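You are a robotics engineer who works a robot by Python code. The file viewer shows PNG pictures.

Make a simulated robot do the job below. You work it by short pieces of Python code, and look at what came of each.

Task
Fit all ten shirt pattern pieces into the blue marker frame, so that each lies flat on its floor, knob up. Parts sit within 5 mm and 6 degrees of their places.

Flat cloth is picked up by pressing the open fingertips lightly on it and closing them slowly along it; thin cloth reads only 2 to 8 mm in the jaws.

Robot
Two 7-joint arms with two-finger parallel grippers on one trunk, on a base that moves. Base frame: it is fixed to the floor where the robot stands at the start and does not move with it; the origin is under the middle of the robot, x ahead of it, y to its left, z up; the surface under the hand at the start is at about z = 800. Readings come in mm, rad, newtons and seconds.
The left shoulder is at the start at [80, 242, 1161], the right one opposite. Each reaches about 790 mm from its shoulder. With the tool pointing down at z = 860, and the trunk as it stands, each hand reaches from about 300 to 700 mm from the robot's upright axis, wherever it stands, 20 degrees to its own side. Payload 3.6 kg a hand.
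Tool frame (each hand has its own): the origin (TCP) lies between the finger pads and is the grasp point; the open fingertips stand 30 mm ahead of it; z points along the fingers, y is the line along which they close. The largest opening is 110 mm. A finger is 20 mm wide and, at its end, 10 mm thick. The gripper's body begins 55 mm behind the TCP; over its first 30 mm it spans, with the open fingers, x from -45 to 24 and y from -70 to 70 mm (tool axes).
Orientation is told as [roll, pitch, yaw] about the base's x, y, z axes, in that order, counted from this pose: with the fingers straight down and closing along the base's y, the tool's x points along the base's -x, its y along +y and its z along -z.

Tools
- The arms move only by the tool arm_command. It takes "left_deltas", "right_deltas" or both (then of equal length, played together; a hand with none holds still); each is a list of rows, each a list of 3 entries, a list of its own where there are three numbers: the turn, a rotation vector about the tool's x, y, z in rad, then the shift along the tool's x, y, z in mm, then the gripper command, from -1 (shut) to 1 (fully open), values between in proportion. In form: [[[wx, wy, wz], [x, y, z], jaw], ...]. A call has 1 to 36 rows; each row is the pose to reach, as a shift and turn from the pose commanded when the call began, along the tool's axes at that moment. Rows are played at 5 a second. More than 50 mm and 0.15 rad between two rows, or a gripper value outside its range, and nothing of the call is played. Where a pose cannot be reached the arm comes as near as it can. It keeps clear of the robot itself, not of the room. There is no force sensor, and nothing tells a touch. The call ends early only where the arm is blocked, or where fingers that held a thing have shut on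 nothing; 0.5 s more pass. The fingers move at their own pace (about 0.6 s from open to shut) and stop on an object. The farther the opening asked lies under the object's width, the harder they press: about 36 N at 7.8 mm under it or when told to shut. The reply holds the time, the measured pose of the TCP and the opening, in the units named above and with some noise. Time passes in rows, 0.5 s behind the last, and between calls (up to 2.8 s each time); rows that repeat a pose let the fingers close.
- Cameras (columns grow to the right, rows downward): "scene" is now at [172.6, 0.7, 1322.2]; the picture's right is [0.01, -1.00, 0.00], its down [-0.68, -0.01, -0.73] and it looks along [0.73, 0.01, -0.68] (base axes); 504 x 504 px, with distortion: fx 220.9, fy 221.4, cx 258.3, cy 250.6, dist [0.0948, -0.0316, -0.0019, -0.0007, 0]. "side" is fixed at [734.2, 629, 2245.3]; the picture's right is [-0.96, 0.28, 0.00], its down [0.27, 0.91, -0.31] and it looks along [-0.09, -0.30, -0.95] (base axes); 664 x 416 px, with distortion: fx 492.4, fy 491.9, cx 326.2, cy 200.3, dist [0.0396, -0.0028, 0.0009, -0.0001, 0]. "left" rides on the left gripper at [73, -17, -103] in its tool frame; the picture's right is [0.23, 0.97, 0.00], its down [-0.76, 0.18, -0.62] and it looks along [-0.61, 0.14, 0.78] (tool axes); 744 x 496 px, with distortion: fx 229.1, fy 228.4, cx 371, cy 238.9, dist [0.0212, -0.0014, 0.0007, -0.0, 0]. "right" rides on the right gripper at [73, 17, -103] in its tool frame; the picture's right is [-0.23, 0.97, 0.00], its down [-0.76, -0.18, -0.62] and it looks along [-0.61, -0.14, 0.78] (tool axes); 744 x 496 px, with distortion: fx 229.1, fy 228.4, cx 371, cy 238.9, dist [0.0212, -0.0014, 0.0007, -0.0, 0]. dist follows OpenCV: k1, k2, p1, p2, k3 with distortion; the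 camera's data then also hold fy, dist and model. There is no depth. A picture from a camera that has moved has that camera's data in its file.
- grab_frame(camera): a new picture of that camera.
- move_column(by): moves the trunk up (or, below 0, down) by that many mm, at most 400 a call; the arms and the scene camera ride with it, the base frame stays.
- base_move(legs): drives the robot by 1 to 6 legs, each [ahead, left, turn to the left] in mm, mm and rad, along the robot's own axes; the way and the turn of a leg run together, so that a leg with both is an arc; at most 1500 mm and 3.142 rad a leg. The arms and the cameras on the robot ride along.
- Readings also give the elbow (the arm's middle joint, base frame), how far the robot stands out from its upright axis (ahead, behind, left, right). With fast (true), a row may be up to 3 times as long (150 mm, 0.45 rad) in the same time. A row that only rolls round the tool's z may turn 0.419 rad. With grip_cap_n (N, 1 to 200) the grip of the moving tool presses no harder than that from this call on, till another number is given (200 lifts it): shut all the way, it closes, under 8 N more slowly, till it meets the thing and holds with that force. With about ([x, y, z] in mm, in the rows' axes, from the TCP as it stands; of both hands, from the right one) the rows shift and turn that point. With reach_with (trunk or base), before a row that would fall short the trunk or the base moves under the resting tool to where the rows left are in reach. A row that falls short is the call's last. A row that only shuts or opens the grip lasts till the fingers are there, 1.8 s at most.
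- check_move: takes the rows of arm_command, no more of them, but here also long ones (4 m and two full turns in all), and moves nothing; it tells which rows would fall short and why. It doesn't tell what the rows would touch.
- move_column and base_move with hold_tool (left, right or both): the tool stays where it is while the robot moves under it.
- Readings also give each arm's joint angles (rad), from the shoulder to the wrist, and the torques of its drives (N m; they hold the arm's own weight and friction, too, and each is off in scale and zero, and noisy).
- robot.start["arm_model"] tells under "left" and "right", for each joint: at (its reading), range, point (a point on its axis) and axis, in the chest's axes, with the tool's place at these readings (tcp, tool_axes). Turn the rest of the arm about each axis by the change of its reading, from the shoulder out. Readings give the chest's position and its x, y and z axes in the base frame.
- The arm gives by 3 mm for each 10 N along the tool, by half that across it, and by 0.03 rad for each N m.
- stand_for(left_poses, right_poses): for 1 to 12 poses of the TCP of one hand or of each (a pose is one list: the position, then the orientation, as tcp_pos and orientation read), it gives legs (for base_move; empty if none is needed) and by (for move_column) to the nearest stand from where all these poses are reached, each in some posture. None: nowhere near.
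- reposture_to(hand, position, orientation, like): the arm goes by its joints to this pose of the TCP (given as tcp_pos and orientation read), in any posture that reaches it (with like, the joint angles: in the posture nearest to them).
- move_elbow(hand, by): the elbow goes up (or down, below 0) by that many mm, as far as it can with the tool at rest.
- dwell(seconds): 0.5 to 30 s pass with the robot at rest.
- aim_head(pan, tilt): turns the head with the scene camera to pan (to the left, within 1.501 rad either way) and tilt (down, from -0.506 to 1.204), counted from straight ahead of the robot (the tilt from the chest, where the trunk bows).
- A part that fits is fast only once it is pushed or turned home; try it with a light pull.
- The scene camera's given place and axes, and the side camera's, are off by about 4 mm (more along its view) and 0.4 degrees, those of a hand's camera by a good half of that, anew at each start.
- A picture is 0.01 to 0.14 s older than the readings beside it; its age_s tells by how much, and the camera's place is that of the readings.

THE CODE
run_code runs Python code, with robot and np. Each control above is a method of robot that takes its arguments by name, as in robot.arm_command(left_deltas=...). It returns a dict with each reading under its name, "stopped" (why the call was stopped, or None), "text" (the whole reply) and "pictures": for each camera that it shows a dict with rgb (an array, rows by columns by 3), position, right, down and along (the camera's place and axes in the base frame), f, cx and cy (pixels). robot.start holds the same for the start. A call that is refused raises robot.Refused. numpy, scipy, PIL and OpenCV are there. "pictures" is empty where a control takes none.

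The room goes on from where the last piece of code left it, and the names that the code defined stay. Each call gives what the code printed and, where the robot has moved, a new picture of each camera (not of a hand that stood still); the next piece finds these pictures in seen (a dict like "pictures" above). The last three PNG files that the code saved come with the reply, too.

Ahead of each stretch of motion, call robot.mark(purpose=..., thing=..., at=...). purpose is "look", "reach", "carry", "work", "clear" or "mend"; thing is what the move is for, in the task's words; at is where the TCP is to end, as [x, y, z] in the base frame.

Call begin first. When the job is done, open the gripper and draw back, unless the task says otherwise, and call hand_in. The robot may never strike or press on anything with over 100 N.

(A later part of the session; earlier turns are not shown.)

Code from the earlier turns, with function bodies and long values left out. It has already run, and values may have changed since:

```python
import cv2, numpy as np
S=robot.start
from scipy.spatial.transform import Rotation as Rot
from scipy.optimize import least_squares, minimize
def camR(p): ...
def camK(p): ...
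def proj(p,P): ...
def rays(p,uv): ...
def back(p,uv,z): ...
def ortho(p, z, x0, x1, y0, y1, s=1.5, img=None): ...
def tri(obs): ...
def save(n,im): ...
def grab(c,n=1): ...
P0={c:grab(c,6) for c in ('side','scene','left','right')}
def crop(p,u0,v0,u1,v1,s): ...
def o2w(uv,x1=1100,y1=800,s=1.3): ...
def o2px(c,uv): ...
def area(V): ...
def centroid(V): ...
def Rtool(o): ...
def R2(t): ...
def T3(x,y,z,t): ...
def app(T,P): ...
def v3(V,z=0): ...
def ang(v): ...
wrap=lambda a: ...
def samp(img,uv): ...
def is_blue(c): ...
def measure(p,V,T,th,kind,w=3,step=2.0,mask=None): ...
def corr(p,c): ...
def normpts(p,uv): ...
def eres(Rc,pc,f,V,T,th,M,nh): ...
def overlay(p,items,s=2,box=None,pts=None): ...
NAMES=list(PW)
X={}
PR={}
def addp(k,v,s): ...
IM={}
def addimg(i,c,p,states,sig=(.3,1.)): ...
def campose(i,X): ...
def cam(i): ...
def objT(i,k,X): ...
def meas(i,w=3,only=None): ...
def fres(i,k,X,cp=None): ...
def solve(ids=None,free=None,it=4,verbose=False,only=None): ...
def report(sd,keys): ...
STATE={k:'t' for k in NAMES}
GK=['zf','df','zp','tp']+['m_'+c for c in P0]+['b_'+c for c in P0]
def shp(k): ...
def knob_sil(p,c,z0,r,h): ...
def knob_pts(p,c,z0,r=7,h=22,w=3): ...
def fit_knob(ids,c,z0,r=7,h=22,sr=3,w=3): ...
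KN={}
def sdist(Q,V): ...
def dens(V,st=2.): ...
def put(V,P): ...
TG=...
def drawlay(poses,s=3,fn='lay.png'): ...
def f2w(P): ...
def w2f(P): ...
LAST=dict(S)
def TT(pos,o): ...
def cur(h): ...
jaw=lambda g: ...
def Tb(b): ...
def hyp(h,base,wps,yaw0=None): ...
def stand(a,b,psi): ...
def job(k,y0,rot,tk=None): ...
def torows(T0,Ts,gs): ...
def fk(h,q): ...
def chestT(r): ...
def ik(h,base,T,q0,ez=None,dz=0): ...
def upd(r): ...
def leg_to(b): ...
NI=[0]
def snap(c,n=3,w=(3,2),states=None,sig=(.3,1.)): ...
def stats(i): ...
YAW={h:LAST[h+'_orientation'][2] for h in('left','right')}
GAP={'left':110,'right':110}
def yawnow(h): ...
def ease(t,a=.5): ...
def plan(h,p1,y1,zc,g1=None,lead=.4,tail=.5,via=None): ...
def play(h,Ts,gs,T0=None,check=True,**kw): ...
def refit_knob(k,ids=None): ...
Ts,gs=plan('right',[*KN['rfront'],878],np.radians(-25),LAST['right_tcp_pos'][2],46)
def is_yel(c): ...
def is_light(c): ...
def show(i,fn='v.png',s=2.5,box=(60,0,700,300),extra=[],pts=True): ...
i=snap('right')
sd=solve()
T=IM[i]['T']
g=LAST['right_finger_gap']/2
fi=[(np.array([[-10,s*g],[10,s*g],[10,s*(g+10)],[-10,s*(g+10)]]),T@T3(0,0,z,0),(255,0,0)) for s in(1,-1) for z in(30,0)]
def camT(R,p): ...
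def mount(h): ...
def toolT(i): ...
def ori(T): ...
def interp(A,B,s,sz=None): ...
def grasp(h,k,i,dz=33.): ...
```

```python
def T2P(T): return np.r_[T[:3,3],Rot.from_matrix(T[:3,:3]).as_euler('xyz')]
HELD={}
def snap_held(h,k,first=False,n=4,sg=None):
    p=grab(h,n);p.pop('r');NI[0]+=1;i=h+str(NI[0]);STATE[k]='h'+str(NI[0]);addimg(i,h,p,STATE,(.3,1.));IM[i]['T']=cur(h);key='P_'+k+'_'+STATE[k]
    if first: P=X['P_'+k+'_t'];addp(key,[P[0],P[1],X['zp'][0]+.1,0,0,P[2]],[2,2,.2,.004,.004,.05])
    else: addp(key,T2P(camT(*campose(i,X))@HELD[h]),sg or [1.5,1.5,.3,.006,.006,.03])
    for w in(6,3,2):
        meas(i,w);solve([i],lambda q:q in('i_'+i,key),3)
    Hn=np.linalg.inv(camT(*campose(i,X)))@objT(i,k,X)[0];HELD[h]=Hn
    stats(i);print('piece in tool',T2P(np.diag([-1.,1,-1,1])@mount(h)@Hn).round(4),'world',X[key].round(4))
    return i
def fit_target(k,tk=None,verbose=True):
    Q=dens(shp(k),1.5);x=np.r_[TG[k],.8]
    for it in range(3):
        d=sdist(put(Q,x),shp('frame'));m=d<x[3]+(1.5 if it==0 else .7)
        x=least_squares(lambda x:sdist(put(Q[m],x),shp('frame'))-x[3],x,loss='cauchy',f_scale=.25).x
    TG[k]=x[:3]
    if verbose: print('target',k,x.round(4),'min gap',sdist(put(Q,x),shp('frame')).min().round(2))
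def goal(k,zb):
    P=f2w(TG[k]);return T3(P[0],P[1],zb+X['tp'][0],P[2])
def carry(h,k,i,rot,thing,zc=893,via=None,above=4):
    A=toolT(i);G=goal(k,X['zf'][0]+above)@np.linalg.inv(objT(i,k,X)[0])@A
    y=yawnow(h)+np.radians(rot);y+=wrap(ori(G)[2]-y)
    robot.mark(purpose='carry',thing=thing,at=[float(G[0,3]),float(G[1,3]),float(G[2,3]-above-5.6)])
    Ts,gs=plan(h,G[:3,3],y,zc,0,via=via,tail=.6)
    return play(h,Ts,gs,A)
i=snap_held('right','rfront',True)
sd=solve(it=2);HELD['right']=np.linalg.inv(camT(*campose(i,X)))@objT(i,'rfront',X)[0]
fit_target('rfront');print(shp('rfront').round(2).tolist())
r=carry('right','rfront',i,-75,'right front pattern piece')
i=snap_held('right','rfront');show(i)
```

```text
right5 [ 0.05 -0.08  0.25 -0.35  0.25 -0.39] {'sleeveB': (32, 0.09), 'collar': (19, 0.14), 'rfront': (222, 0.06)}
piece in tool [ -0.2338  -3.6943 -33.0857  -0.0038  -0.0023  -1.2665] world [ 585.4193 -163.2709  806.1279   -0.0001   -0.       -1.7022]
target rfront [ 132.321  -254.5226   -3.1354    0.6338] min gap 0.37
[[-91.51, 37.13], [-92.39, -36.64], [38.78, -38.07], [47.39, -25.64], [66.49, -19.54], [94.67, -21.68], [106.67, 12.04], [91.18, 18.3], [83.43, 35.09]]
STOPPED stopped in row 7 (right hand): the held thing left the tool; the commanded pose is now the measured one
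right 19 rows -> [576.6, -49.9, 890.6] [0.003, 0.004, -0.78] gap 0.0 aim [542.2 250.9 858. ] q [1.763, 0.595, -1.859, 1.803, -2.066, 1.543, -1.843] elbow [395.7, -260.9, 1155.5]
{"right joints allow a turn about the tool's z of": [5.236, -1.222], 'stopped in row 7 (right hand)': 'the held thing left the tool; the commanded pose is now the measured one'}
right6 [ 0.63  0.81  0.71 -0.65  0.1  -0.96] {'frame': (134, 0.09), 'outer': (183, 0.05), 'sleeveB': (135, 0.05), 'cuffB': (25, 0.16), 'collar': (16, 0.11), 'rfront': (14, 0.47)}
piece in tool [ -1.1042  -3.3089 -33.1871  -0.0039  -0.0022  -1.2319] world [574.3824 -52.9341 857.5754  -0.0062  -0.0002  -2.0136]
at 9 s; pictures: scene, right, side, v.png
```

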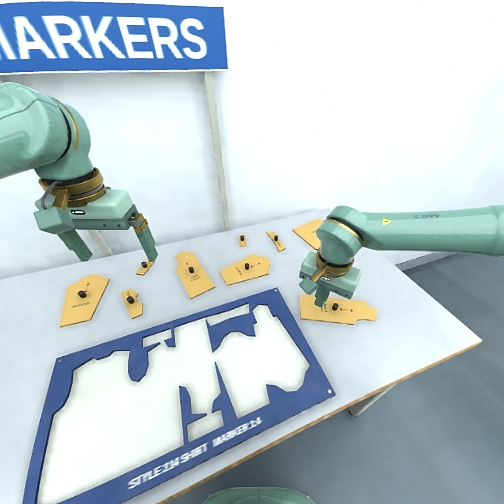

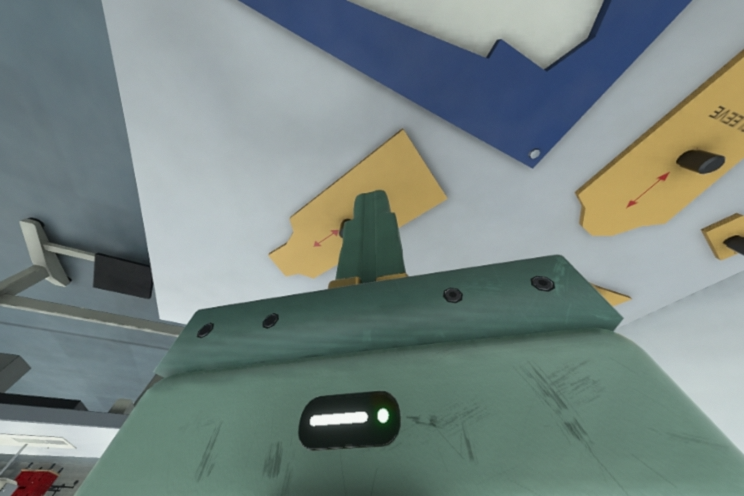

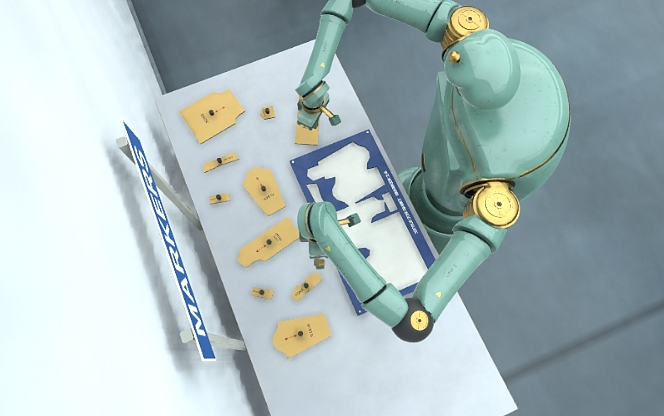

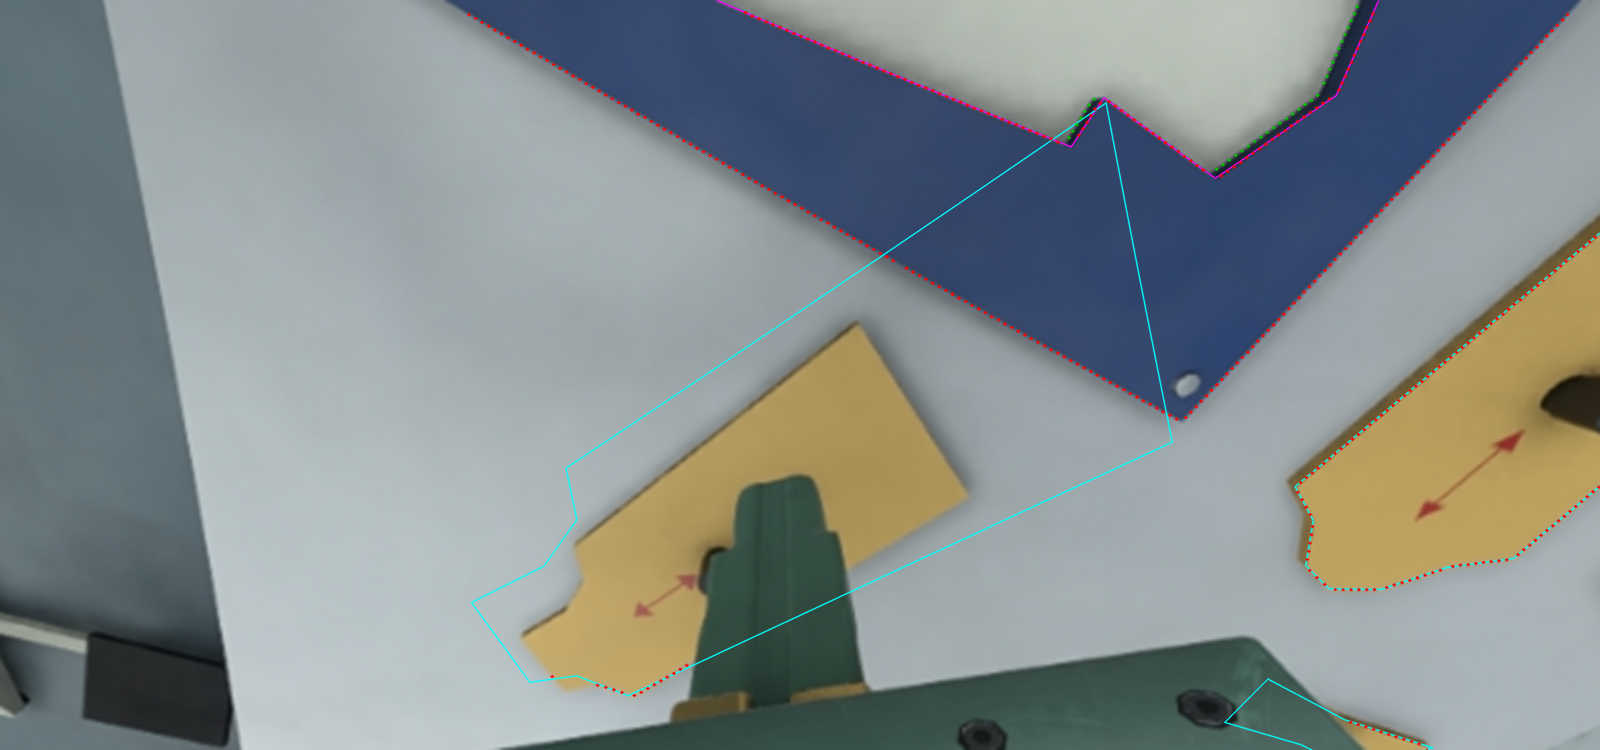

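```python
print(r['text'])
I=IM['right6'];I['M'].pop('rfront');STATE['rfront']='t2';I['states']['rfront']='t2'
c=back(cam('right6'),[(402.5,129),(447,198),(268.5,254)],806)[:,:2];V=shp('rfront')[[1,0,5]]
x=least_squares(lambda x:(put(V,x)-c).ravel(),[580,-110,-1.8]);print(x.x,x.fun.round(1))
addp('P_rfront_t2',x.x,[5,5,.1])
for w in(4,2,2): meas('right6',w);solve(['right6'],lambda q:q in('i_right6','P_rfront_t2'))
stats('right6');print(X['P_rfront_t2'])
P=X['P_rfront_t'];KL={k:R2(-X['P_'+k+'_t'][2])@(KN[k]-X['P_'+k+'_t'][:2]) for k in NAMES};print(KL['rfront'],centroid(shp('rfront')))
T=toolT('right5');Tp=objT('right5','rfront',X)[0]
print('knob foot in tool',app(np.linalg.inv(T)@Tp,np.r_[KL['rfront'],0]),'tool',T[:3,3],'piece before',P)
a=np.linspace(0,2*np.pi,24,endpoint=False);C=KL['rfront']+6*np.c_[np.cos(a),np.sin(a)]
p=cam('right5');q=dict(p);q['rgb']=255*(p['rgb']/255)**.6
A=overlay(q,[],8,(325,170,425,290))
B=overlay(q,[(C,Tp,(255,0,0)),(C,Tp@T3(0,0,18,0),(255,0,0))]+[(np.array([[-10,s*6],[10,s*6],[10,s*16],[-10,s*16]]),T@T3(0,0,30,0),(0,0,255)) for s in(1,-1)],8,(325,170,425,290))
save('w.png',np.hstack([A,B]))
q=dict(P0['left']);q['rgb']=255*(q['rgb']/255)**.7
save('a.png',np.hstack([crop(q,170,150,300,280,6),crop(q,430,190,560,320,6)]))
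save('b.png',crop(P0['scene'],270,190,410,285,10))
```

```text
time: 8.6
left_tcp_pos: [674.1, 349.5, 1045.8]
left_orientation: [0.0, 0.001, -0.24]
left_finger_gap: 109.8
left_joint angles: [1.773, 0.942, -1.374, 1.869, 2.449, -2.225, 1.731]
left_joint torques: [12.77, -0.03, 7.07, -1.35, 0.0, -0.15, -0.12]
left_elbow: [538.5, 598.1, 1174.5]
right_tcp_pos: [576.6, -49.9, 890.6]
right_orientation: [0.003, 0.004, -0.78]
right_finger_gap: 0.0
right_joint angles: [1.763, 0.595, -1.859, 1.803, -2.066, 1.543, -1.843]
right_joint torques: [14.43, 0.15, 6.55, -0.3, 0.08, 0.01, -0.03]
right_elbow: [395.7, -260.9, 1155.5]
right joints allow a turn about the tool's z of: [5.236, -1.222]
trunk travel left (down, up): [-278.0, 485.0]
robot x, y, heading: [144.8, 201.4, -0.24]
stands out: [538.0, 321.0, 547.0, 463.0]
chest position: [205.9, 188.7, 1164.6]
chest axes: [[0.9573, -0.2349, -0.1687], [0.2384, 0.9712, 0.0004], [0.1637, -0.0406, 0.9857]]
head pan, tilt: [0.007, 0.75]
stopped in row 7 (right hand): the held thing left the tool; the commanded pose is now the measured one
[ 581.12836777 -110.10105162   -1.9101311 ] [ 0.2  0.9  0.4  0.4 -0.6 -1.3]
right6 [ 0.61  0.8   0.77 -0.5   0.27 -0.83] {'frame': (134, 0.09), 'outer': (184, 0.05), 'sleeveB': (135, 0.05), 'cuffB': (25, 0.17), 'collar': (16, 0.1), 'rfront': (128, 0.06)}
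[ 581.27702885 -110.79918077   -1.90892833]
[-2.04669224  1.17907733] [-2.34305663  0.87532273]
knob foot in tool [-0.72973511 -1.51011509 33.19170568] tool [ 586.6690821  -159.79353844  839.26067985] piece before [ 586.81677391 -162.08293227   -1.70049793]
at 9 s; pictures: w.png, a.png, b.png
```

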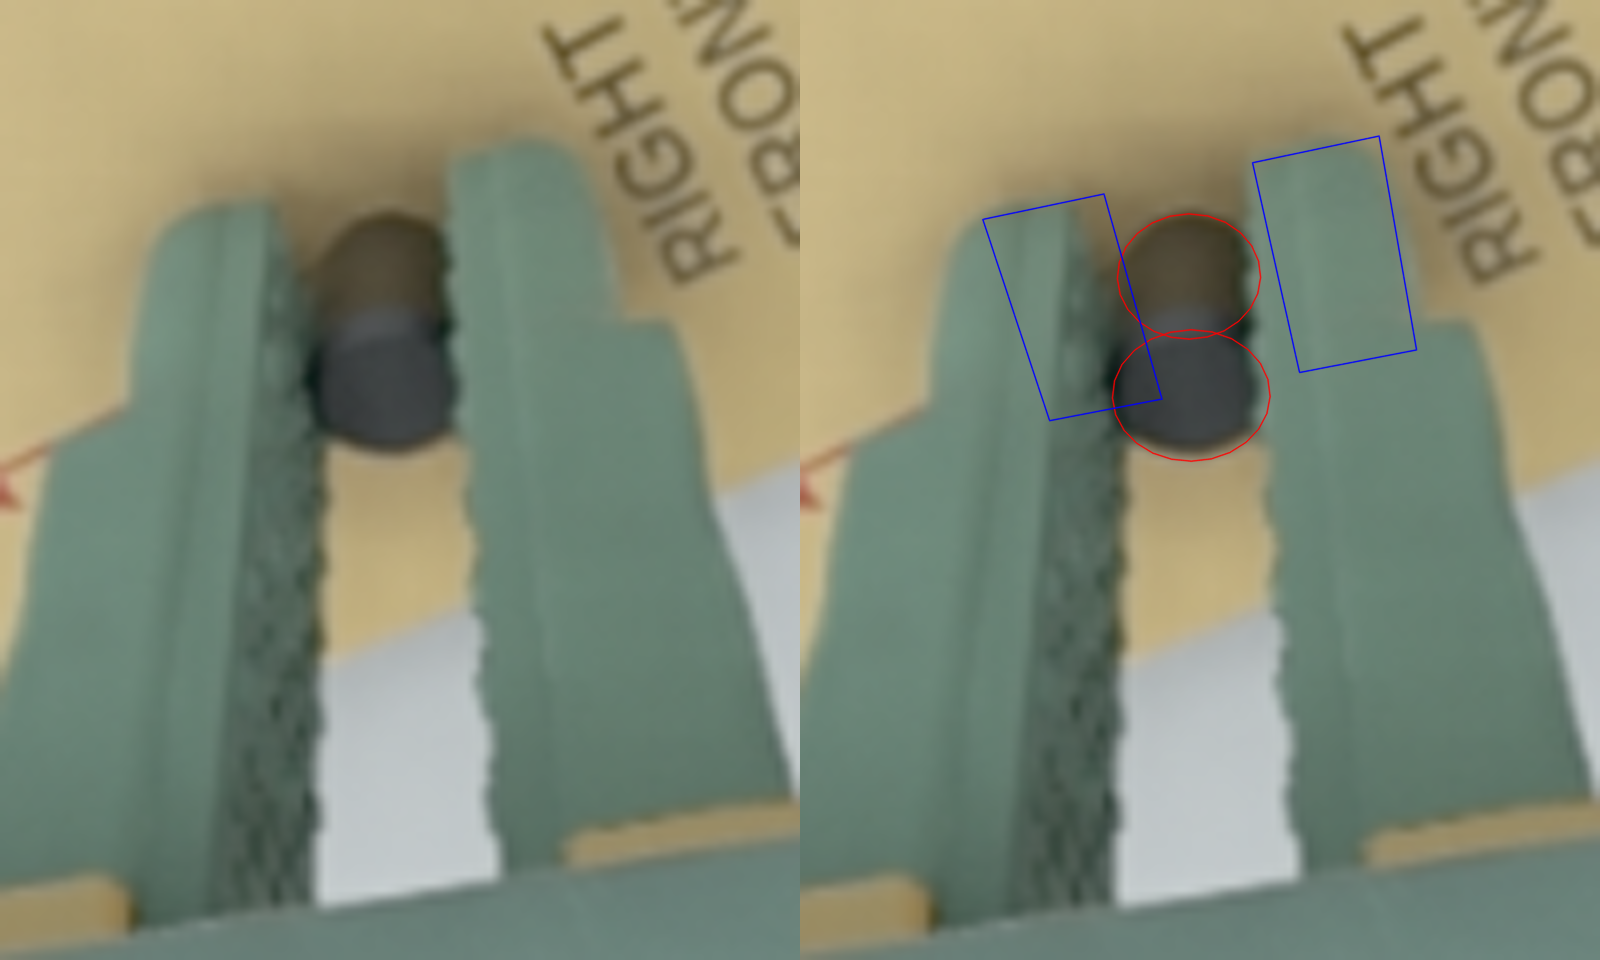

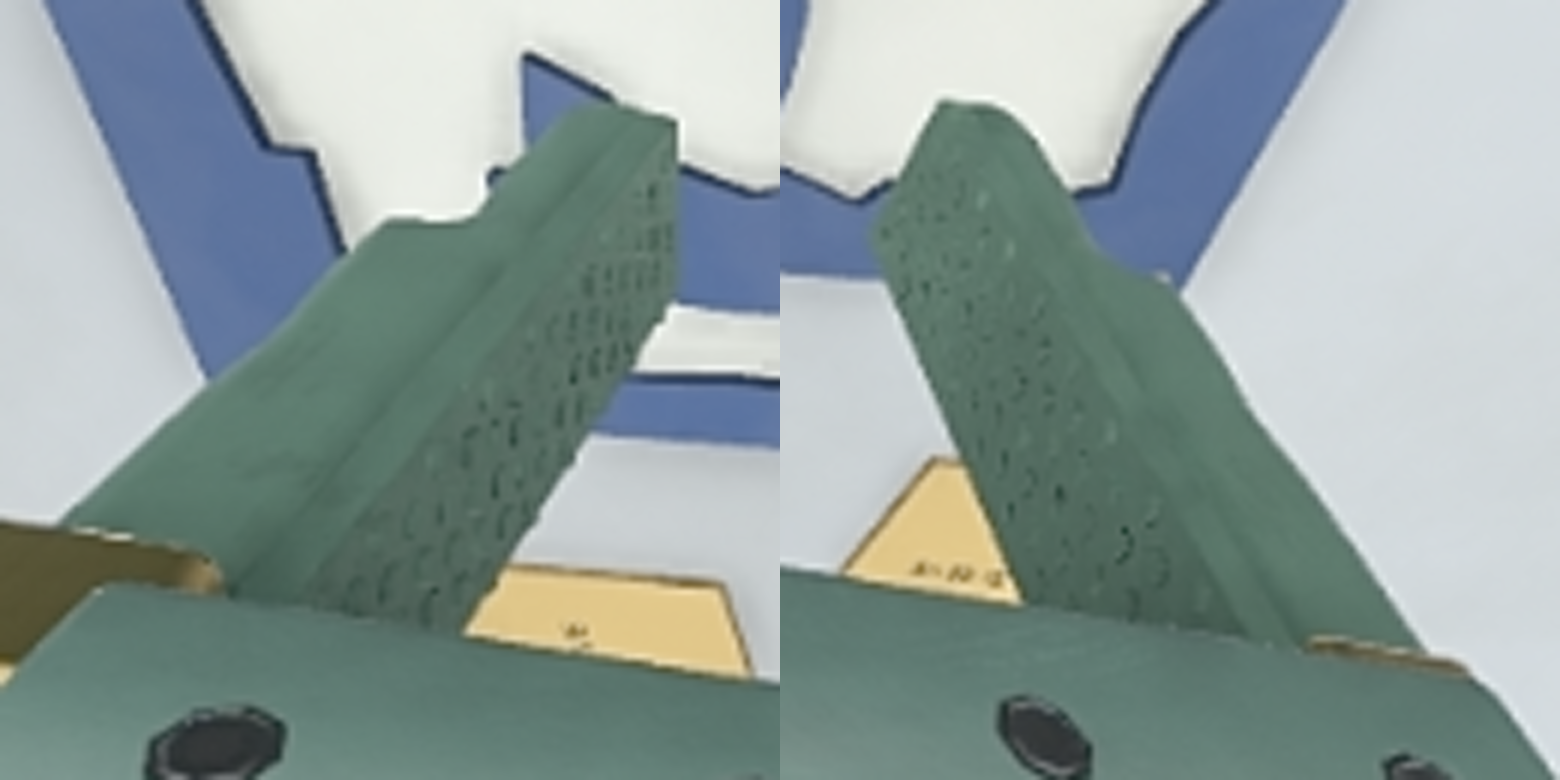

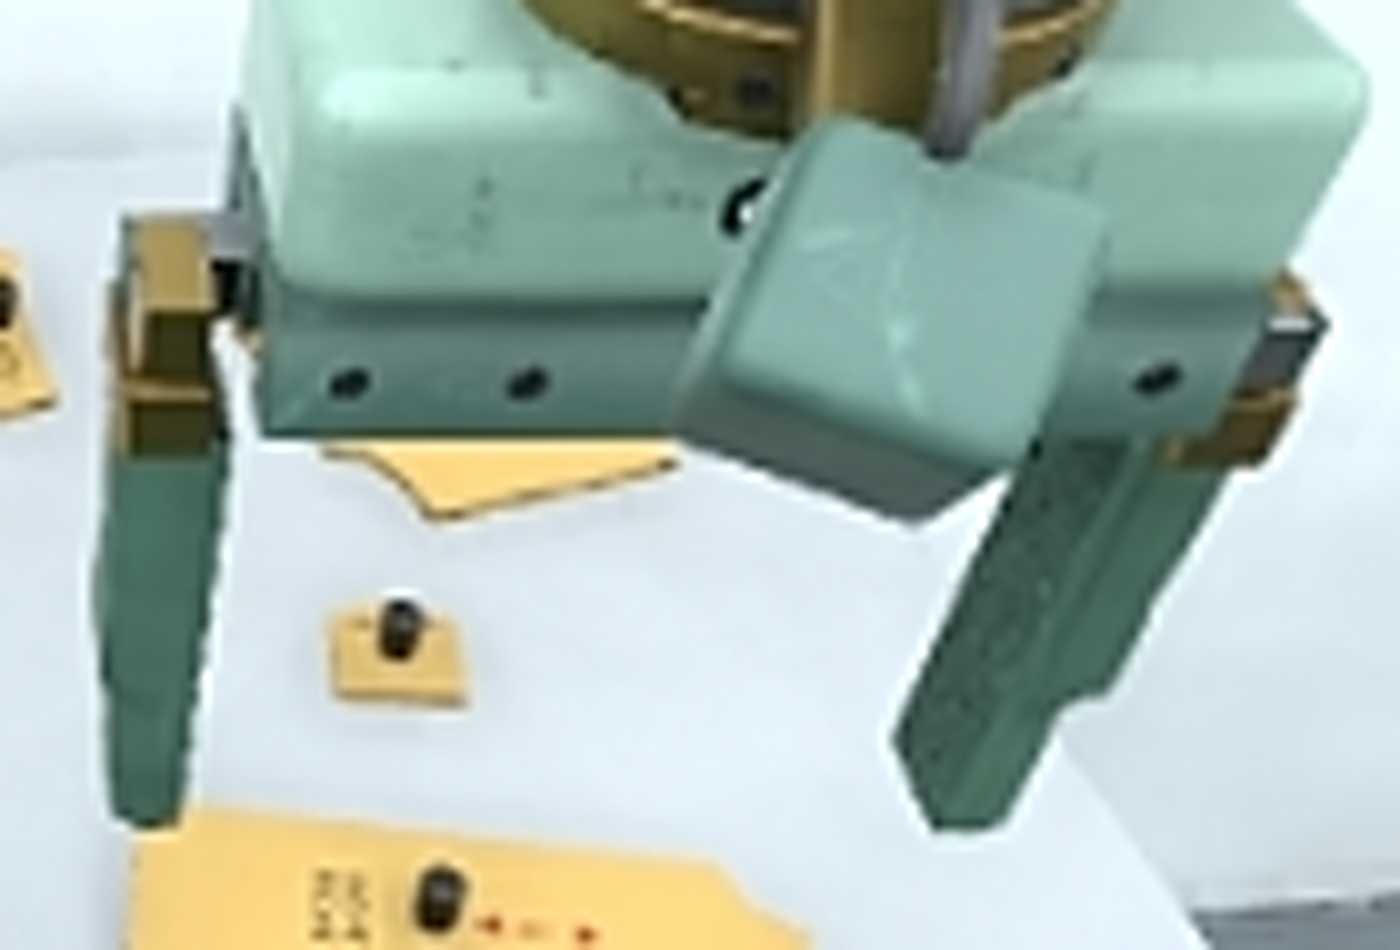

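```python
sd=solve(it=2);report(sd,GK[:8])
def tpose(k): return X['P_'+k+'_'+STATE[k]]
KN['rfront']=put(KL['rfront'][None],tpose('rfront'))[0];print(KN['rfront'])
KOFF={'right':app(np.linalg.inv(toolT('right5'))@objT('right5','rfront',X)[0],np.r_[KL['rfront'],0])[1],'left':0.};print(KOFF)
def graspT(h,k,yaw,dz=31.2): return TT([*KN[k],X['zp'][0]+dz],yaw)@T3(0,-KOFF[h],0,0)
A=toolT('right6');B=graspT('right','rfront',ori(A)[2])
robot.mark(purpose='mend',thing='right front pattern piece',at=B[:3,3].tolist())
Ts=[interp(A,B,s,z) for s,z in((.08,.02),(.4,.1),(.78,.25),(.97,.45),(1,.68),(1,.88),(1,.98),(1,1),(1,1))]
r=play('right',Ts,[20,34,34,34,34,30,28,28,0],A)
def snap_held(h,k,first=False,n=4,sg=None):
    if first: P=tpose(k)
    p=grab(h,n);p.pop('r');NI[0]+=1;i=h+str(NI[0]);STATE[k]='h'+str(NI[0]);addimg(i,h,p,STATE,(.4,1.));IM[i]['T']=cur(h);key='P_'+k+'_'+STATE[k]
    if first: addp(key,[P[0],P[1],X['zp'][0]+.1,0,0,P[2]],[2,2,.2,.004,.004,.05])
    else: addp(key,T2P(camT(*campose(i,X))@HELD[h]),sg or [1.5,1.5,.5,.01,.01,.03])
    for w in(6,3,2):
        meas(i,w);solve([i],lambda q:q in('i_'+i,key),3)
    Hn=np.linalg.inv(camT(*campose(i,X)))@objT(i,k,X)[0];HELD[h]=Hn
    stats(i);print('piece in tool',T2P(np.diag([-1.,1,-1,1])@mount(h)@Hn).round(4),'knob',app(mount(h)@Hn,np.r_[KL[k],0]).round(2),'world',X[key].round(4))
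    return i
i=snap_held('right','rfront',True)
if 8<LAST['right_finger_gap']<14:
    A=toolT(i);B=T3(0,0,7,0)@A
    r=play('right',[interp(A,B,s) for s in(.3,.8,1)],[0,0,0],A)
    i=snap_held('right','rfront',sg=[2,2,4,.05,.05,.05]);print(r['time'],r['right_joint torques'])
show(i,box=(200,0,744,300),s=3)
```

```text
zf [814.884] +- [0.37]
df [5.622] +- [0.13]
zp [805.904] +- [0.35]
tp [6.171] +- [0.67]
m_side [ 0.531 -0.411  3.817 -0.397 -0.847 -1.14 ] +- [2.2  2.15 1.19 1.42 1.45 0.81]
m_scene [-3.073 -0.131 -3.701 -3.616  6.688  1.178] +- [0.58 0.63 0.57 1.08 1.02 0.92]
m_left [ 0.935 -0.188 -0.598  0.082 -5.22   2.438] +- [0.39 0.44 0.45 0.96 0.87 0.9 ]
m_right [-2.499 -1.033  0.212  0.83  -1.015 -0.818] +- [0.35 0.37 0.37 0.84 0.77 0.78]
[ 582.85143084 -109.13117545]
{'right': np.float64(-1.496347048512502), 'left': 0.0}
right 9 rows -> [584.4, -106.8, 837.2] [0.0, 0.002, -0.781] gap 13.0 aim [ 583.9 -108.1  837.1] q [1.67, 0.672, -1.906, 1.691, -2.084, 1.428, -1.963] elbow [381.0, -281.6, 1133.1]
{"right joints allow a turn about the tool's z of": [5.411, -1.047]}
right7 [-0.39 -0.18 -0.01 -0.23 -0.05 -0.44] {'outer': (14, 0.04), 'sleeveB': (9, 0.11), 'collar': (59, 0.16), 'rfront': (228, 0.05)}
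piece in tool [ -0.1597  -3.9121 -31.5657   0.0012   0.0007  -1.1296] knob [-0.03 -1.56 31.56] world [ 581.0843 -110.3236  805.959     0.       -0.0012   -1.9116]
right 3 rows -> [584.1, -106.5, 844.3] [0.0, 0.002, -0.781] gap 13.0 aim [ 584.  -107.6  844.5] q [1.686, 0.675, -1.904, 1.702, -2.079, 1.442, -1.967] elbow [377.9, -280.3, 1136.9]
{"right joints allow a turn about the tool's z of": [5.411, -1.047]}
right8 [-0.15  0.47 -0.4  -0.94  0.57  1.25] {'outer': (23, 0.03), 'sleeveB': (28, 0.05), 'collar': (64, 0.1), 'rfront': (227, 0.07)}
piece in tool [ -0.1395  -4.0347 -31.4619   0.0036  -0.      -1.1302] knob [-0.05 -1.68 31.46] world [ 581.1008 -110.0989  813.3974    0.0017   -0.0009   -1.9107]
12.6 [14.44, 0.98, 6.37, 0.69, -0.07, -0.08, 0.03]
at 13 s; pictures: scene, right, side, v.png
```

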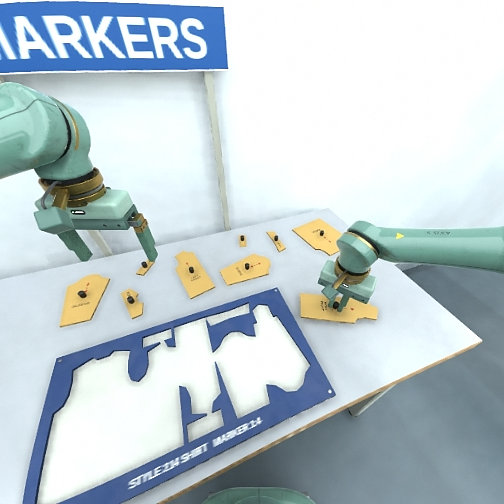

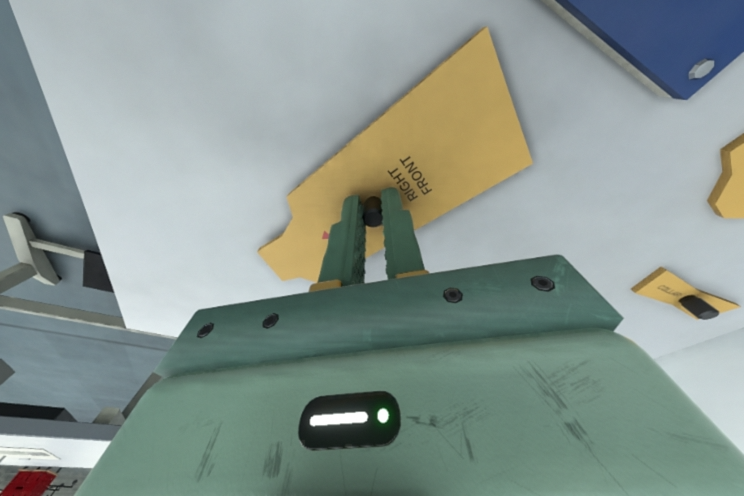

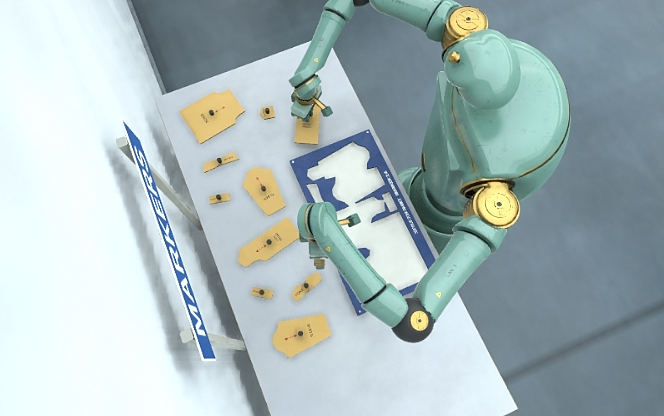

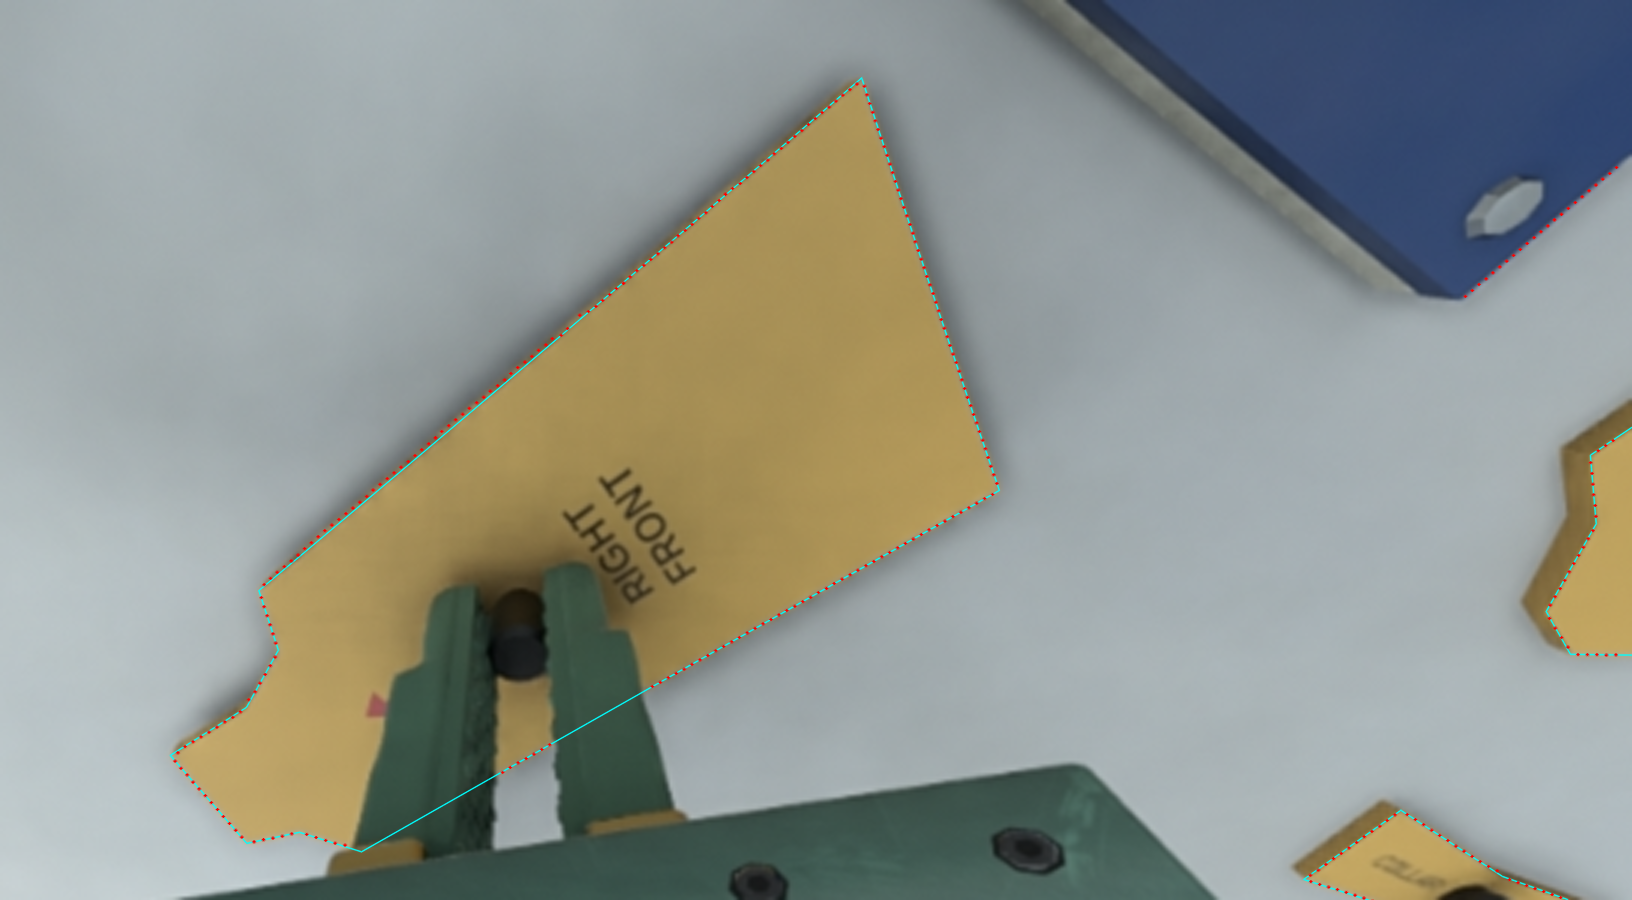

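```python
def loosen():
    for q in PR:
        if q[0]=='P' and q.split('_')[-1][0]=='h': PR[q]=(PR[q][0],np.maximum(PR[q][1],[6,6,.8,.005,.005,.06]))
def plan(h,p1,y1,zc,g1=None,lead=.4,tail=.5,via=None,A=None,vmax=205):
    p0=np.array(LAST[h+'_tcp_pos']) if A is None else A[:3,3];y0=yawnow(h);p1=np.array(p1,float);g0=GAP[h];g1=g0 if g1 is None else g1
    c=(p0[:2]+p1[:2])/2 if via is None else np.array(via,float)
    D=2*max(np.linalg.norm(c-p0[:2]),np.linalg.norm(c-p1[:2]));base=max(D/vmax,abs(y1-y0)/.71,.7);Th=base+.7
    up=zc-p0[2];dn=zc-p1[2];Tu=max(abs(up)/120,.4)+.4;Td=max(abs(dn)/120,.5)+.5
    t0=lead if abs(up)>3 else 0;Tt=max(t0+Th+(tail if dn>3 else 0),Td+(Tu if abs(up)>3 else 0) if dn>3 else Tu);n=int(np.ceil(Tt/.2));t=np.arange(1,n+1)*Tt/n
    s=ease((t-t0)/Th,.7/Th)[:,None];xy=(1-s)**2*p0[:2]+2*s*(1-s)*c+s**2*p1[:2]
    z=p0[2]+up*ease(t/Tu,.4/Tu)-dn*ease((t-(Tt-Td))/Td,.5/Td)
    return [TT([*xy[j],z[j]],y0+(y1-y0)*s[j,0]) for j in range(n)],list(g0+(g1-g0)*s[:,0])
def carry(h,k,i,rot,thing,zc=885,via=None,above=4,lead=.5,tail=.5,vmax=170,purpose='carry'):
    A=toolT(i);G=goal(k,X['zf'][0]+above)@np.linalg.inv(objT(i,k,X)[0])@A
    y=yawnow(h)+np.radians(rot);y+=wrap(ori(G)[2]-y)
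    robot.mark(purpose=purpose,thing=thing,at=[float(G[0,3]),float(G[1,3]),float(G[2,3]-above-5.6)])
    Ts,gs=plan(h,G[:3,3],y,zc,0,lead,tail,via,A,vmax)
    return play(h,Ts,gs,A)
def err(i,k):
    T=objT(i,k,X)[0];P=T2P(T);F=w2f(P[[0,1,5]]);e=F-TG[k];e[2]=wrap(e[2]);zb=app(T,v3(shp(k),-X['tp'][0]))[:,2]-X['zf'][0]
    Q=put(dens(shp(k),1),F);gaps={'frame':sdist(Q,shp('frame')).min().round(2)}
    for o in NAMES:
        if o!=k and STATE[o][0]=='f':
            Fo=w2f(tpose(o));g=-max(sdist(Q,put(shp(o),Fo)).max(),sdist(put(shp(o),Fo),put(shp(k),F)).max())
            if g<5: gaps[o]=round(g,2)
    print('ERR',k,e.round(4),'underside above rim',zb.min().round(2),zb.max().round(2),'gaps',{a:float(b) for a,b in gaps.items()});return e
i=snap_held('right','rfront',sg=[2,2,4,.05,.05,.05])
if abs(app(mount('right')@HELD['right'],np.r_[KL['rfront'],0])[2]-31.5)<.6:
    r=carry('right','rfront',i,-63,'right front pattern piece',868,tail=.3)
    if not r['stopped']:
        i=snap_held('right','rfront');loosen();sd=solve(it=2);fit_target('rfront');err(i,'rfront');show(i)
```

```text
right9 [-0.15  0.47 -0.39 -0.95  0.59  1.23] {'outer': (23, 0.02), 'sleeveB': (28, 0.04), 'collar': (65, 0.1), 'rfront': (227, 0.07)}
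piece in tool [ -0.0626  -4.1174 -31.3941   0.0036  -0.0001  -1.1302] knob [-0.13 -1.76 31.39] world [ 581.1017 -110.105   813.3953    0.0017   -0.0008   -1.9107]
right 19 rows -> [541.8, 250.3, 856.0] [0.0, -0.001, -1.875] gap 13.0 aim [542.7 250.2 856.4] q [1.494, -0.215, -1.7, 1.415, -2.342, 1.759, -0.391] elbow [468.7, -26.3, 1083.0]
{"right joints allow a turn about the tool's z of": [3.665, -2.793]}
right10 [ 1.12  1.74  1.35 -2.37  0.16 -1.04] {'frame': (429, 0.12), 'outer': (124, 0.07), 'lfront': (47, 0.17), 'sleeveB': (72, 0.14), 'back': (37, 0.04), 'rfront': (210, 0.09)}
piece in tool [  0.1292  -4.0476 -31.1514   0.0047   0.0008  -1.1301] knob [-0.32 -1.69 31.14] world [538.2682 249.126  825.0412   0.0066   0.0023  -3.0064]
target rfront [ 132.2723 -253.3436   -3.136     0.6154] min gap 0.25
ERR rfront [-0.608  -2.6606 -0.0002] underside above rim 3.15 4.2 gaps {'frame': -2.25}
at 17 s; pictures: scene, right, side, v.png
```

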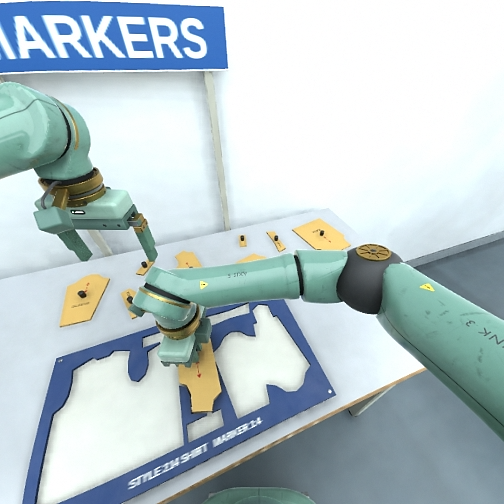

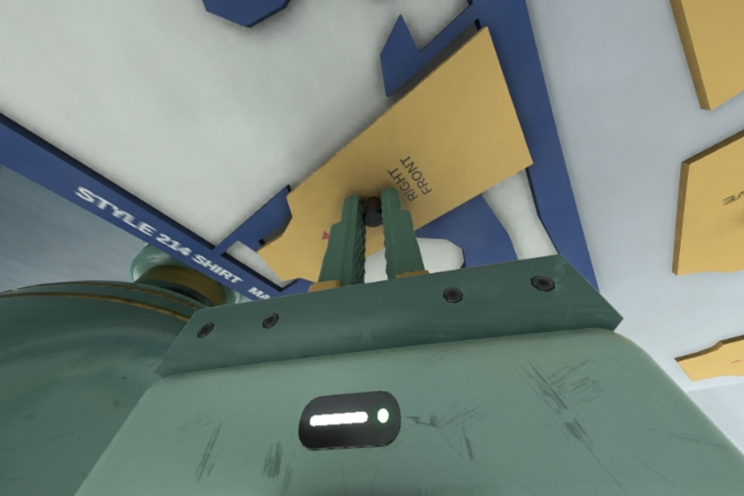

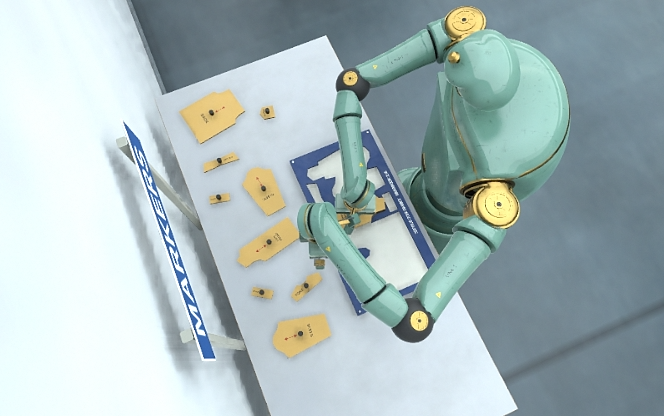

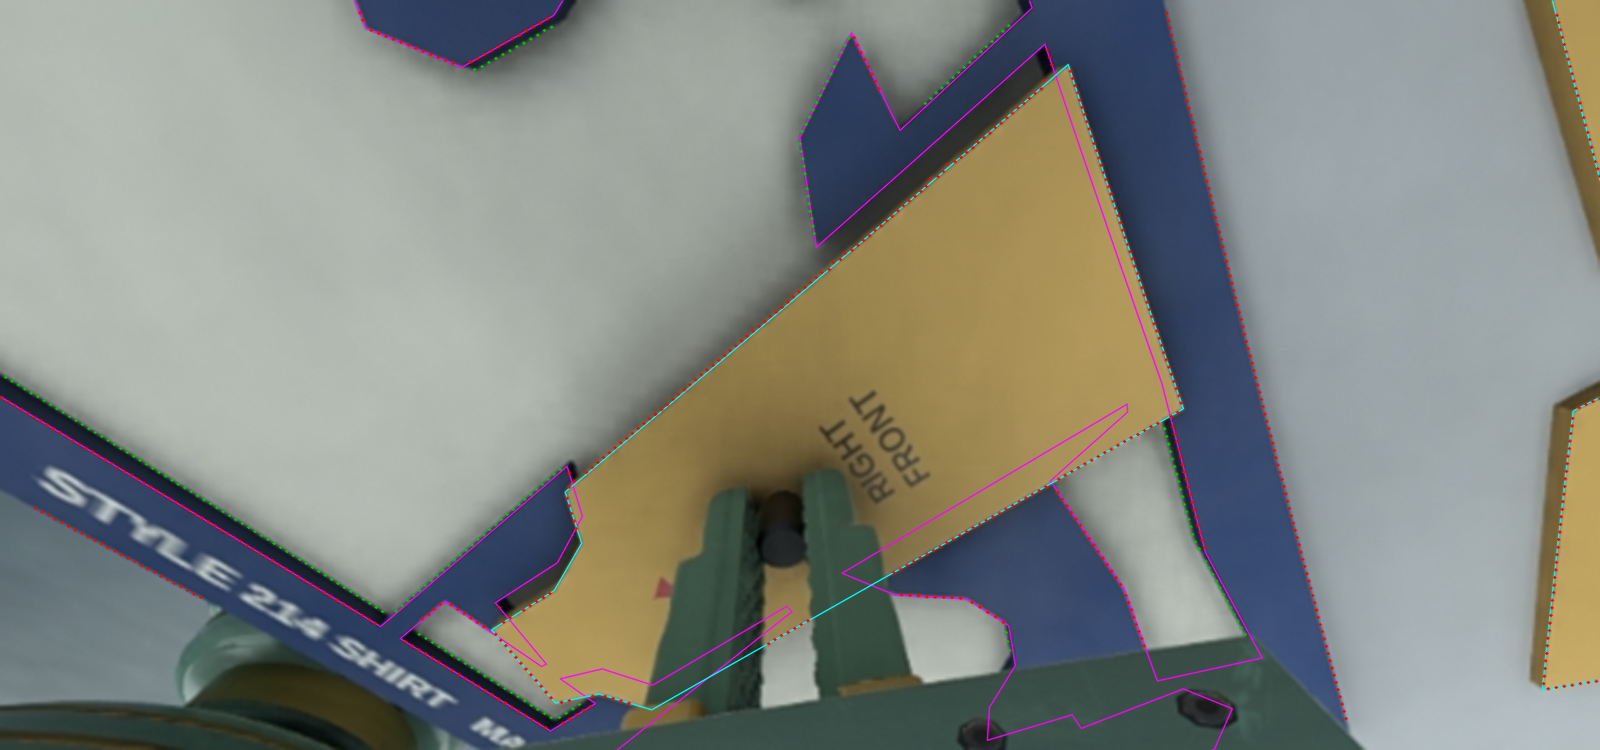

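```python
def measure(p,V,T,th,kind,w=3,step=2.0,mask=None):
    out=[];N=len(V);img=np.asarray(p['rgb'],np.float32);H,W=img.shape[:2]
    for i in range(N):
        A,B=V[i],V[(i+1)%N];L=np.linalg.norm(B-A)
        if L<4: continue
        e=(B-A)/L;n=np.array([e[1],-e[0]])*(-1 if kind=='frame' else 1)
        ss=np.arange(0,L,0.5);uv=proj(p,app(T,v3(A+ss[:,None]*e)))
        ok=np.isfinite(uv[:,0])&(uv[:,0]>0)&(uv[:,0]<W)&(uv[:,1]>0)&(uv[:,1]<H)
        if ok.sum()<3: continue
        ss=ss[ok];uv=uv[ok];al=np.r_[0,np.cumsum(np.linalg.norm(np.diff(uv,axis=0),axis=1))]
        if al[-1]<4: continue
        m=min(2.5,al[-1]*.35);k=max(2,int((al[-1]-2*m)/step)+1)
        s=np.interp(np.linspace(m,al[-1]-m,k),al,ss);Q=A+s[:,None]*e
        u0=proj(p,app(T,v3(Q)));t=proj(p,app(T,v3(Q+.1*e)))-u0;t/=np.linalg.norm(t,axis=1,keepdims=True)
        nn=np.c_[t[:,1],-t[:,0]];nn*=np.sign(((proj(p,app(T,v3(Q+.1*n)))-u0)*nn).sum(1))[:,None]
        wl=((proj(p,app(T,v3(Q,-th)))-u0)*nn).sum(1)
        for j in range(k):
            if not np.isfinite(wl[j]+nn[j,0]) or not(4<u0[j,0]<W-5 and 4<u0[j,1]<H-5): continue
            if mask is not None and mask[int(round(u0[j,1])),int(round(u0[j,0]))]: continue
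            wp=max(wl[j],0);d=np.arange(-w-5,w+wp+5.01,.25)
            pr=samp(img,u0[j]+d[None,:,None]*nn[j]+np.array([-.8,0,.8])[:,None,None]*t[j]).mean(0)
            col=lambda x:pr[min(max(int(round((x-d[0])*4)),0),len(d)-1)]
            def peak(sig,c,ww,thr):
                g=np.convolve(sig,GKER,'same');idx=np.where(np.abs(d-c)<=ww)[0];q=idx[np.argmax(g[idx])]
                if q in(idx[0],idx[-1]) or g[q]<thr: return None
                return d[q]+.125*(g[q-1]-g[q+1])/(g[q-1]-2*g[q]+g[q+1])
            add=lambda lv,x:out.append([i,lv,*(u0[j]+x*nn[j]),wl[j]])
            if kind in('frame','outer'):
                if not(kind=='outer' and wl[j]>0):
                    x=peak(pr[:,:2].mean(1),wp,w,16)
                    if x is not None and is_light(col(x+2)) and not is_yel(col(x+3.5)) and is_blue(col(x-wp-1.8)): add(1 if wl[j]>0 else 0,x)
                if wp>3:
                    x=peak(-pr@np.array([.3,.45,.25]),0,min(w,wp*.7),6)
                    if x is not None and is_blue(col(x-2)) and col(x+2.5)[0]<60 and col(x+1.6)[2]>=col(x+1.6)[1]-2: add(0,x)
            else:
                if wp>2.5:
                    x=peak(-pr@np.array([.5,.5,0]),0,min(w,2+wp),10)
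                    if x is not None and is_yel(col(x-2.2)) and col(x+1.2)[0]>col(x+1.2)[1]+2 and col(x+2.5)[0]<col(x+1.5)[0]+12+(40 if wp<3.5 else 0): add(0,x)
                    if wp>4:
                        x=peak(pr[:,2]-pr[:,0],wp,2.5,12)
                        if x is not None and is_light(col(x+2.5)) and col(x-1.8)[0]-col(x-1.8)[2]>30: add(.999,x)
                else:
                    x=peak(pr[:,2]-pr[:,0],.7*wp,w,14)
                    if x is not None and is_yel(col(x-2.5)):
                        c=col(x+.3*wp+2.5)
                        if is_light(c) or is_blue(c) or (abs(c[0]-c[2])<16 and c[1]-c[0]<9): add(.7 if wp>0 else 0,x)
    return np.array(out).reshape(-1,5)
kx=np.arange(-9,10);GKER=-kx*np.exp(-kx**2/(2*2.4**2));GKER=GKER/np.sum(-kx*GKER)*4
def fres(i,k,X,cp=None):
    I=IM[i];Rc,pc=cp or campose(i,X);T,th,_=objT(i,k,X);M,nh=I['M'][k];b=X['b_'+I['cam']]
    r=eres(Rc,pc,I['p']['f'],X['S_'+k].reshape(-1,2),T,th,M,nh)
    if k=='frame': return -r-np.where((M[:,1]==0)&(M[:,4]>0),b[1],b[0])
    if k=='outer': return r-np.where(M[:,4]>0,b[1],b[0])
    return r-np.where((M[:,4]>2.5)&(M[:,1]==0),b[3],b[2])
IM.pop('right9')
for q in IM:
    if IM[q]['cam']!='side': PR['i_'+q]=(PR['i_'+q][0],np.array([.5]*3+[1.2]*3))
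for q in IM: meas(q,2)
sd=solve(it=4);report(sd,GK)
for q in IM: print(q,X['i_'+q].round(2), (np.linalg.inv(IM[q]['T'])@toolT(q))[:3,3].round(2) if 'T' in IM[q] else '')
stats(i);fit_target('rfront');err(i,'rfront');report(sd,['P_rfront_'+STATE['rfront']])
print(shp('rfront').round(2).tolist());print(shp('frame').round(1).tolist())
print('knob',app(np.linalg.inv(toolT(i))@objT(i,'rfront',X)[0],np.r_[KL['rfront'],0]))
V=shp('rfront');print([sdist(put(V[j]+np.array([[.1],[.5],[.9]])*(V[(j+1)%9]-V[j]),TG['rfront']),shp('frame')).round(2).tolist() for j in range(9)])
```

```text
zf [814.806] +- [0.48]
df [5.773] +- [0.08]
zp [805.798] +- [0.47]
tp [4.637] +- [0.14]
m_side [ 0.159 -0.054  2.91  -0.375 -0.763 -1.55 ] +- [2.18 2.14 1.28 1.41 1.43 0.84]
m_scene [-3.212 -0.639 -3.71  -4.201  6.665  0.961] +- [0.65 0.73 0.7  1.17 1.14 1.03]
m_left [ 1.126  0.136 -0.455  0.509 -4.959  2.125] +- [0.46 0.53 0.58 1.04 0.98 1.  ]
m_right [-2.23  -0.508  0.497  0.882 -0.527 -1.305] +- [0.33 0.41 0.45 0.74 0.73 0.77]
b_side [-0.025  0.    -0.029  0.   ] +- [0.03 0.15 0.05 0.15]
b_scene [-0.035  0.    -0.033  0.   ] +- [0.02 0.15 0.04 0.15]
b_left [-0.04  -0.001 -0.041  0.006] +- [0.03 0.08 0.06 0.1 ]
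b_right [-0.126  0.018 -0.044 -0.029] +- [0.04 0.07 0.06 0.08]
side0 [ 0. -0.  0. -0. -0. -0.] 
scene0 [-0.04  0.02 -0.39  0.01 -0.17  0.25] 
left0 [ 0.19 -0.02  0.24 -0.01 -0.92  1.41] [-0.25  0.11 -0.56]
right0 [-0.67 -0.63 -0.55  0.71  0.35 -0.16] [0.4  1.01 0.21]
left1 [-0.08  0.04 -0.26  0.1   0.13 -1.07] [ 0.25 -0.11  0.56]
right2 [ 0.04 -0.25  0.05  0.64 -1.03  0.15] [ 0.91 -0.23  0.16]
scene3 [-0.05 -0.04  0.35 -0.25  0.55 -0.2 ] 
right4 [-0.41 -0.08 -0.51  0.46 -0.75  1.39] [ 1.13 -0.06  0.74]
right5 [-0.   -0.22  0.11  0.06 -0.02 -0.51] [ 0.62 -0.02 -0.43]
right6 [ 0.35  0.12  0.23  0.13 -0.11 -0.15] [-0.93 -0.3   0.03]
right7 [-0.28 -0.33  0.23 -0.    0.63 -1.23] [-0.29 -0.68  0.01]
right8 [-0.07  0.2  -0.49 -0.55  0.44  0.97] [-0.34 -0.55 -0.5 ]
right10 [ 0.82  1.13  0.94 -1.31  0.39 -0.67] [-1.5   0.84 -0.23]
right10 [ 0.82  1.13  0.94 -1.31  0.39 -0.67] {'frame': (432, 0.05), 'outer': (126, 0.05), 'lfront': (47, 0.05), 'sleeveB': (72, 0.08), 'back': (51, 0.1), 'rfront': (223, 0.09)}
target rfront [ 132.376  -253.6859   -3.1358    0.6038] min gap 0.22
ERR rfront [-0.609  -2.7388 -0.0005] underside above rim 5.05 6.01 gaps {'frame': -2.33}
P_rfront_h10 [538.438 249.633 824.939   0.005   0.004  -3.006] +- [0.33 0.33 0.47 0.   0.   0.  ]
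[[-91.83, 37.62], [-92.69, -36.08], [38.45, -37.61], [47.54, -24.81], [66.82, -19.0], [94.51, -21.14], [106.49, 12.62], [91.03, 18.88], [82.9, 35.67]]
[[0.9, -0.6], [-0.2, -215.4], [93.3, -215.9], [84.6, -228.4], [66.0, -234.5], [37.7, -232.3], [28.0, -259.7], [25.7, -259.4], [25.9, -222.3], [-0.3, -222.2], [-0.6, -284.0], [25.4, -284.3], [25.8, -267.6], [41.4, -273.5], [49.3, -290.3], [110.4, -290.9], [110.3, -293.8], [-0.7, -309.9], [-0.9, -374.0], [30.9, -379.1], [21.8, -396.8], [4.8, -411.8], [-1.1, -431.0], [4.9, -449.8], [21.6, -464.8], [30.6, -482.8], [162.2, -463.6], [162.4, -453.7], [199.2, -453.9], [210.4, -431.8], [199.4, -409.7], [162.5, -409.5], [162.8, -399.6], [130.8, -394.3], [140.1, -376.5], [156.8, -361.7], [162.9, -342.7], [157.1, -323.8], [140.0, -308.4], [131.6, -291.0], [216.9, -291.4], [216.4, -293.4], [193.9, -300.1], [197.5, -350.2], [193.3, -399.7], [224.5, -409.4], [220.7, -351.1], [224.9, -291.4], [225.4, -216.3], [175.6, -216.1], [183.5, -199.5], [199.2, -193.7], [199.2, -210.5], [225.3, -210.6], [225.6, -148.6], [199.6, -148.4], [199.2, -184.5], [196.7, -184.7], [187.8, -158.4], [159.4, -160.2], [140.9, -154.2], [132.1, -141.3], [139.9, -128.4], [156.4, -122.5], [180.6, -121.7], [204.8, -124.9], [217.7, -91.0], [210.0, -83.3], [210.2, -59.7], [218.1, -52.9], [205.2, -19.0], [180.0, -21.7], [155.1, -20.3], [139.5, -13.8], [133.0, -1.4]]
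knob [-0.31863436 -1.57389805 31.27119493]
[[0.51, 0.5, 0.5], [0.74, 16.33, 13.49], [0.54, 0.53, 0.53], [0.7, 0.57, 0.44], [0.65, 0.69, 0.74], [0.28, 0.39, 3.92], [0.65, 0.52, 0.4], [0.23, 0.38, 0.53], [0.58, 0.69, 0.65]]
at 17 s; pictures: none, as the robot has not moved
```

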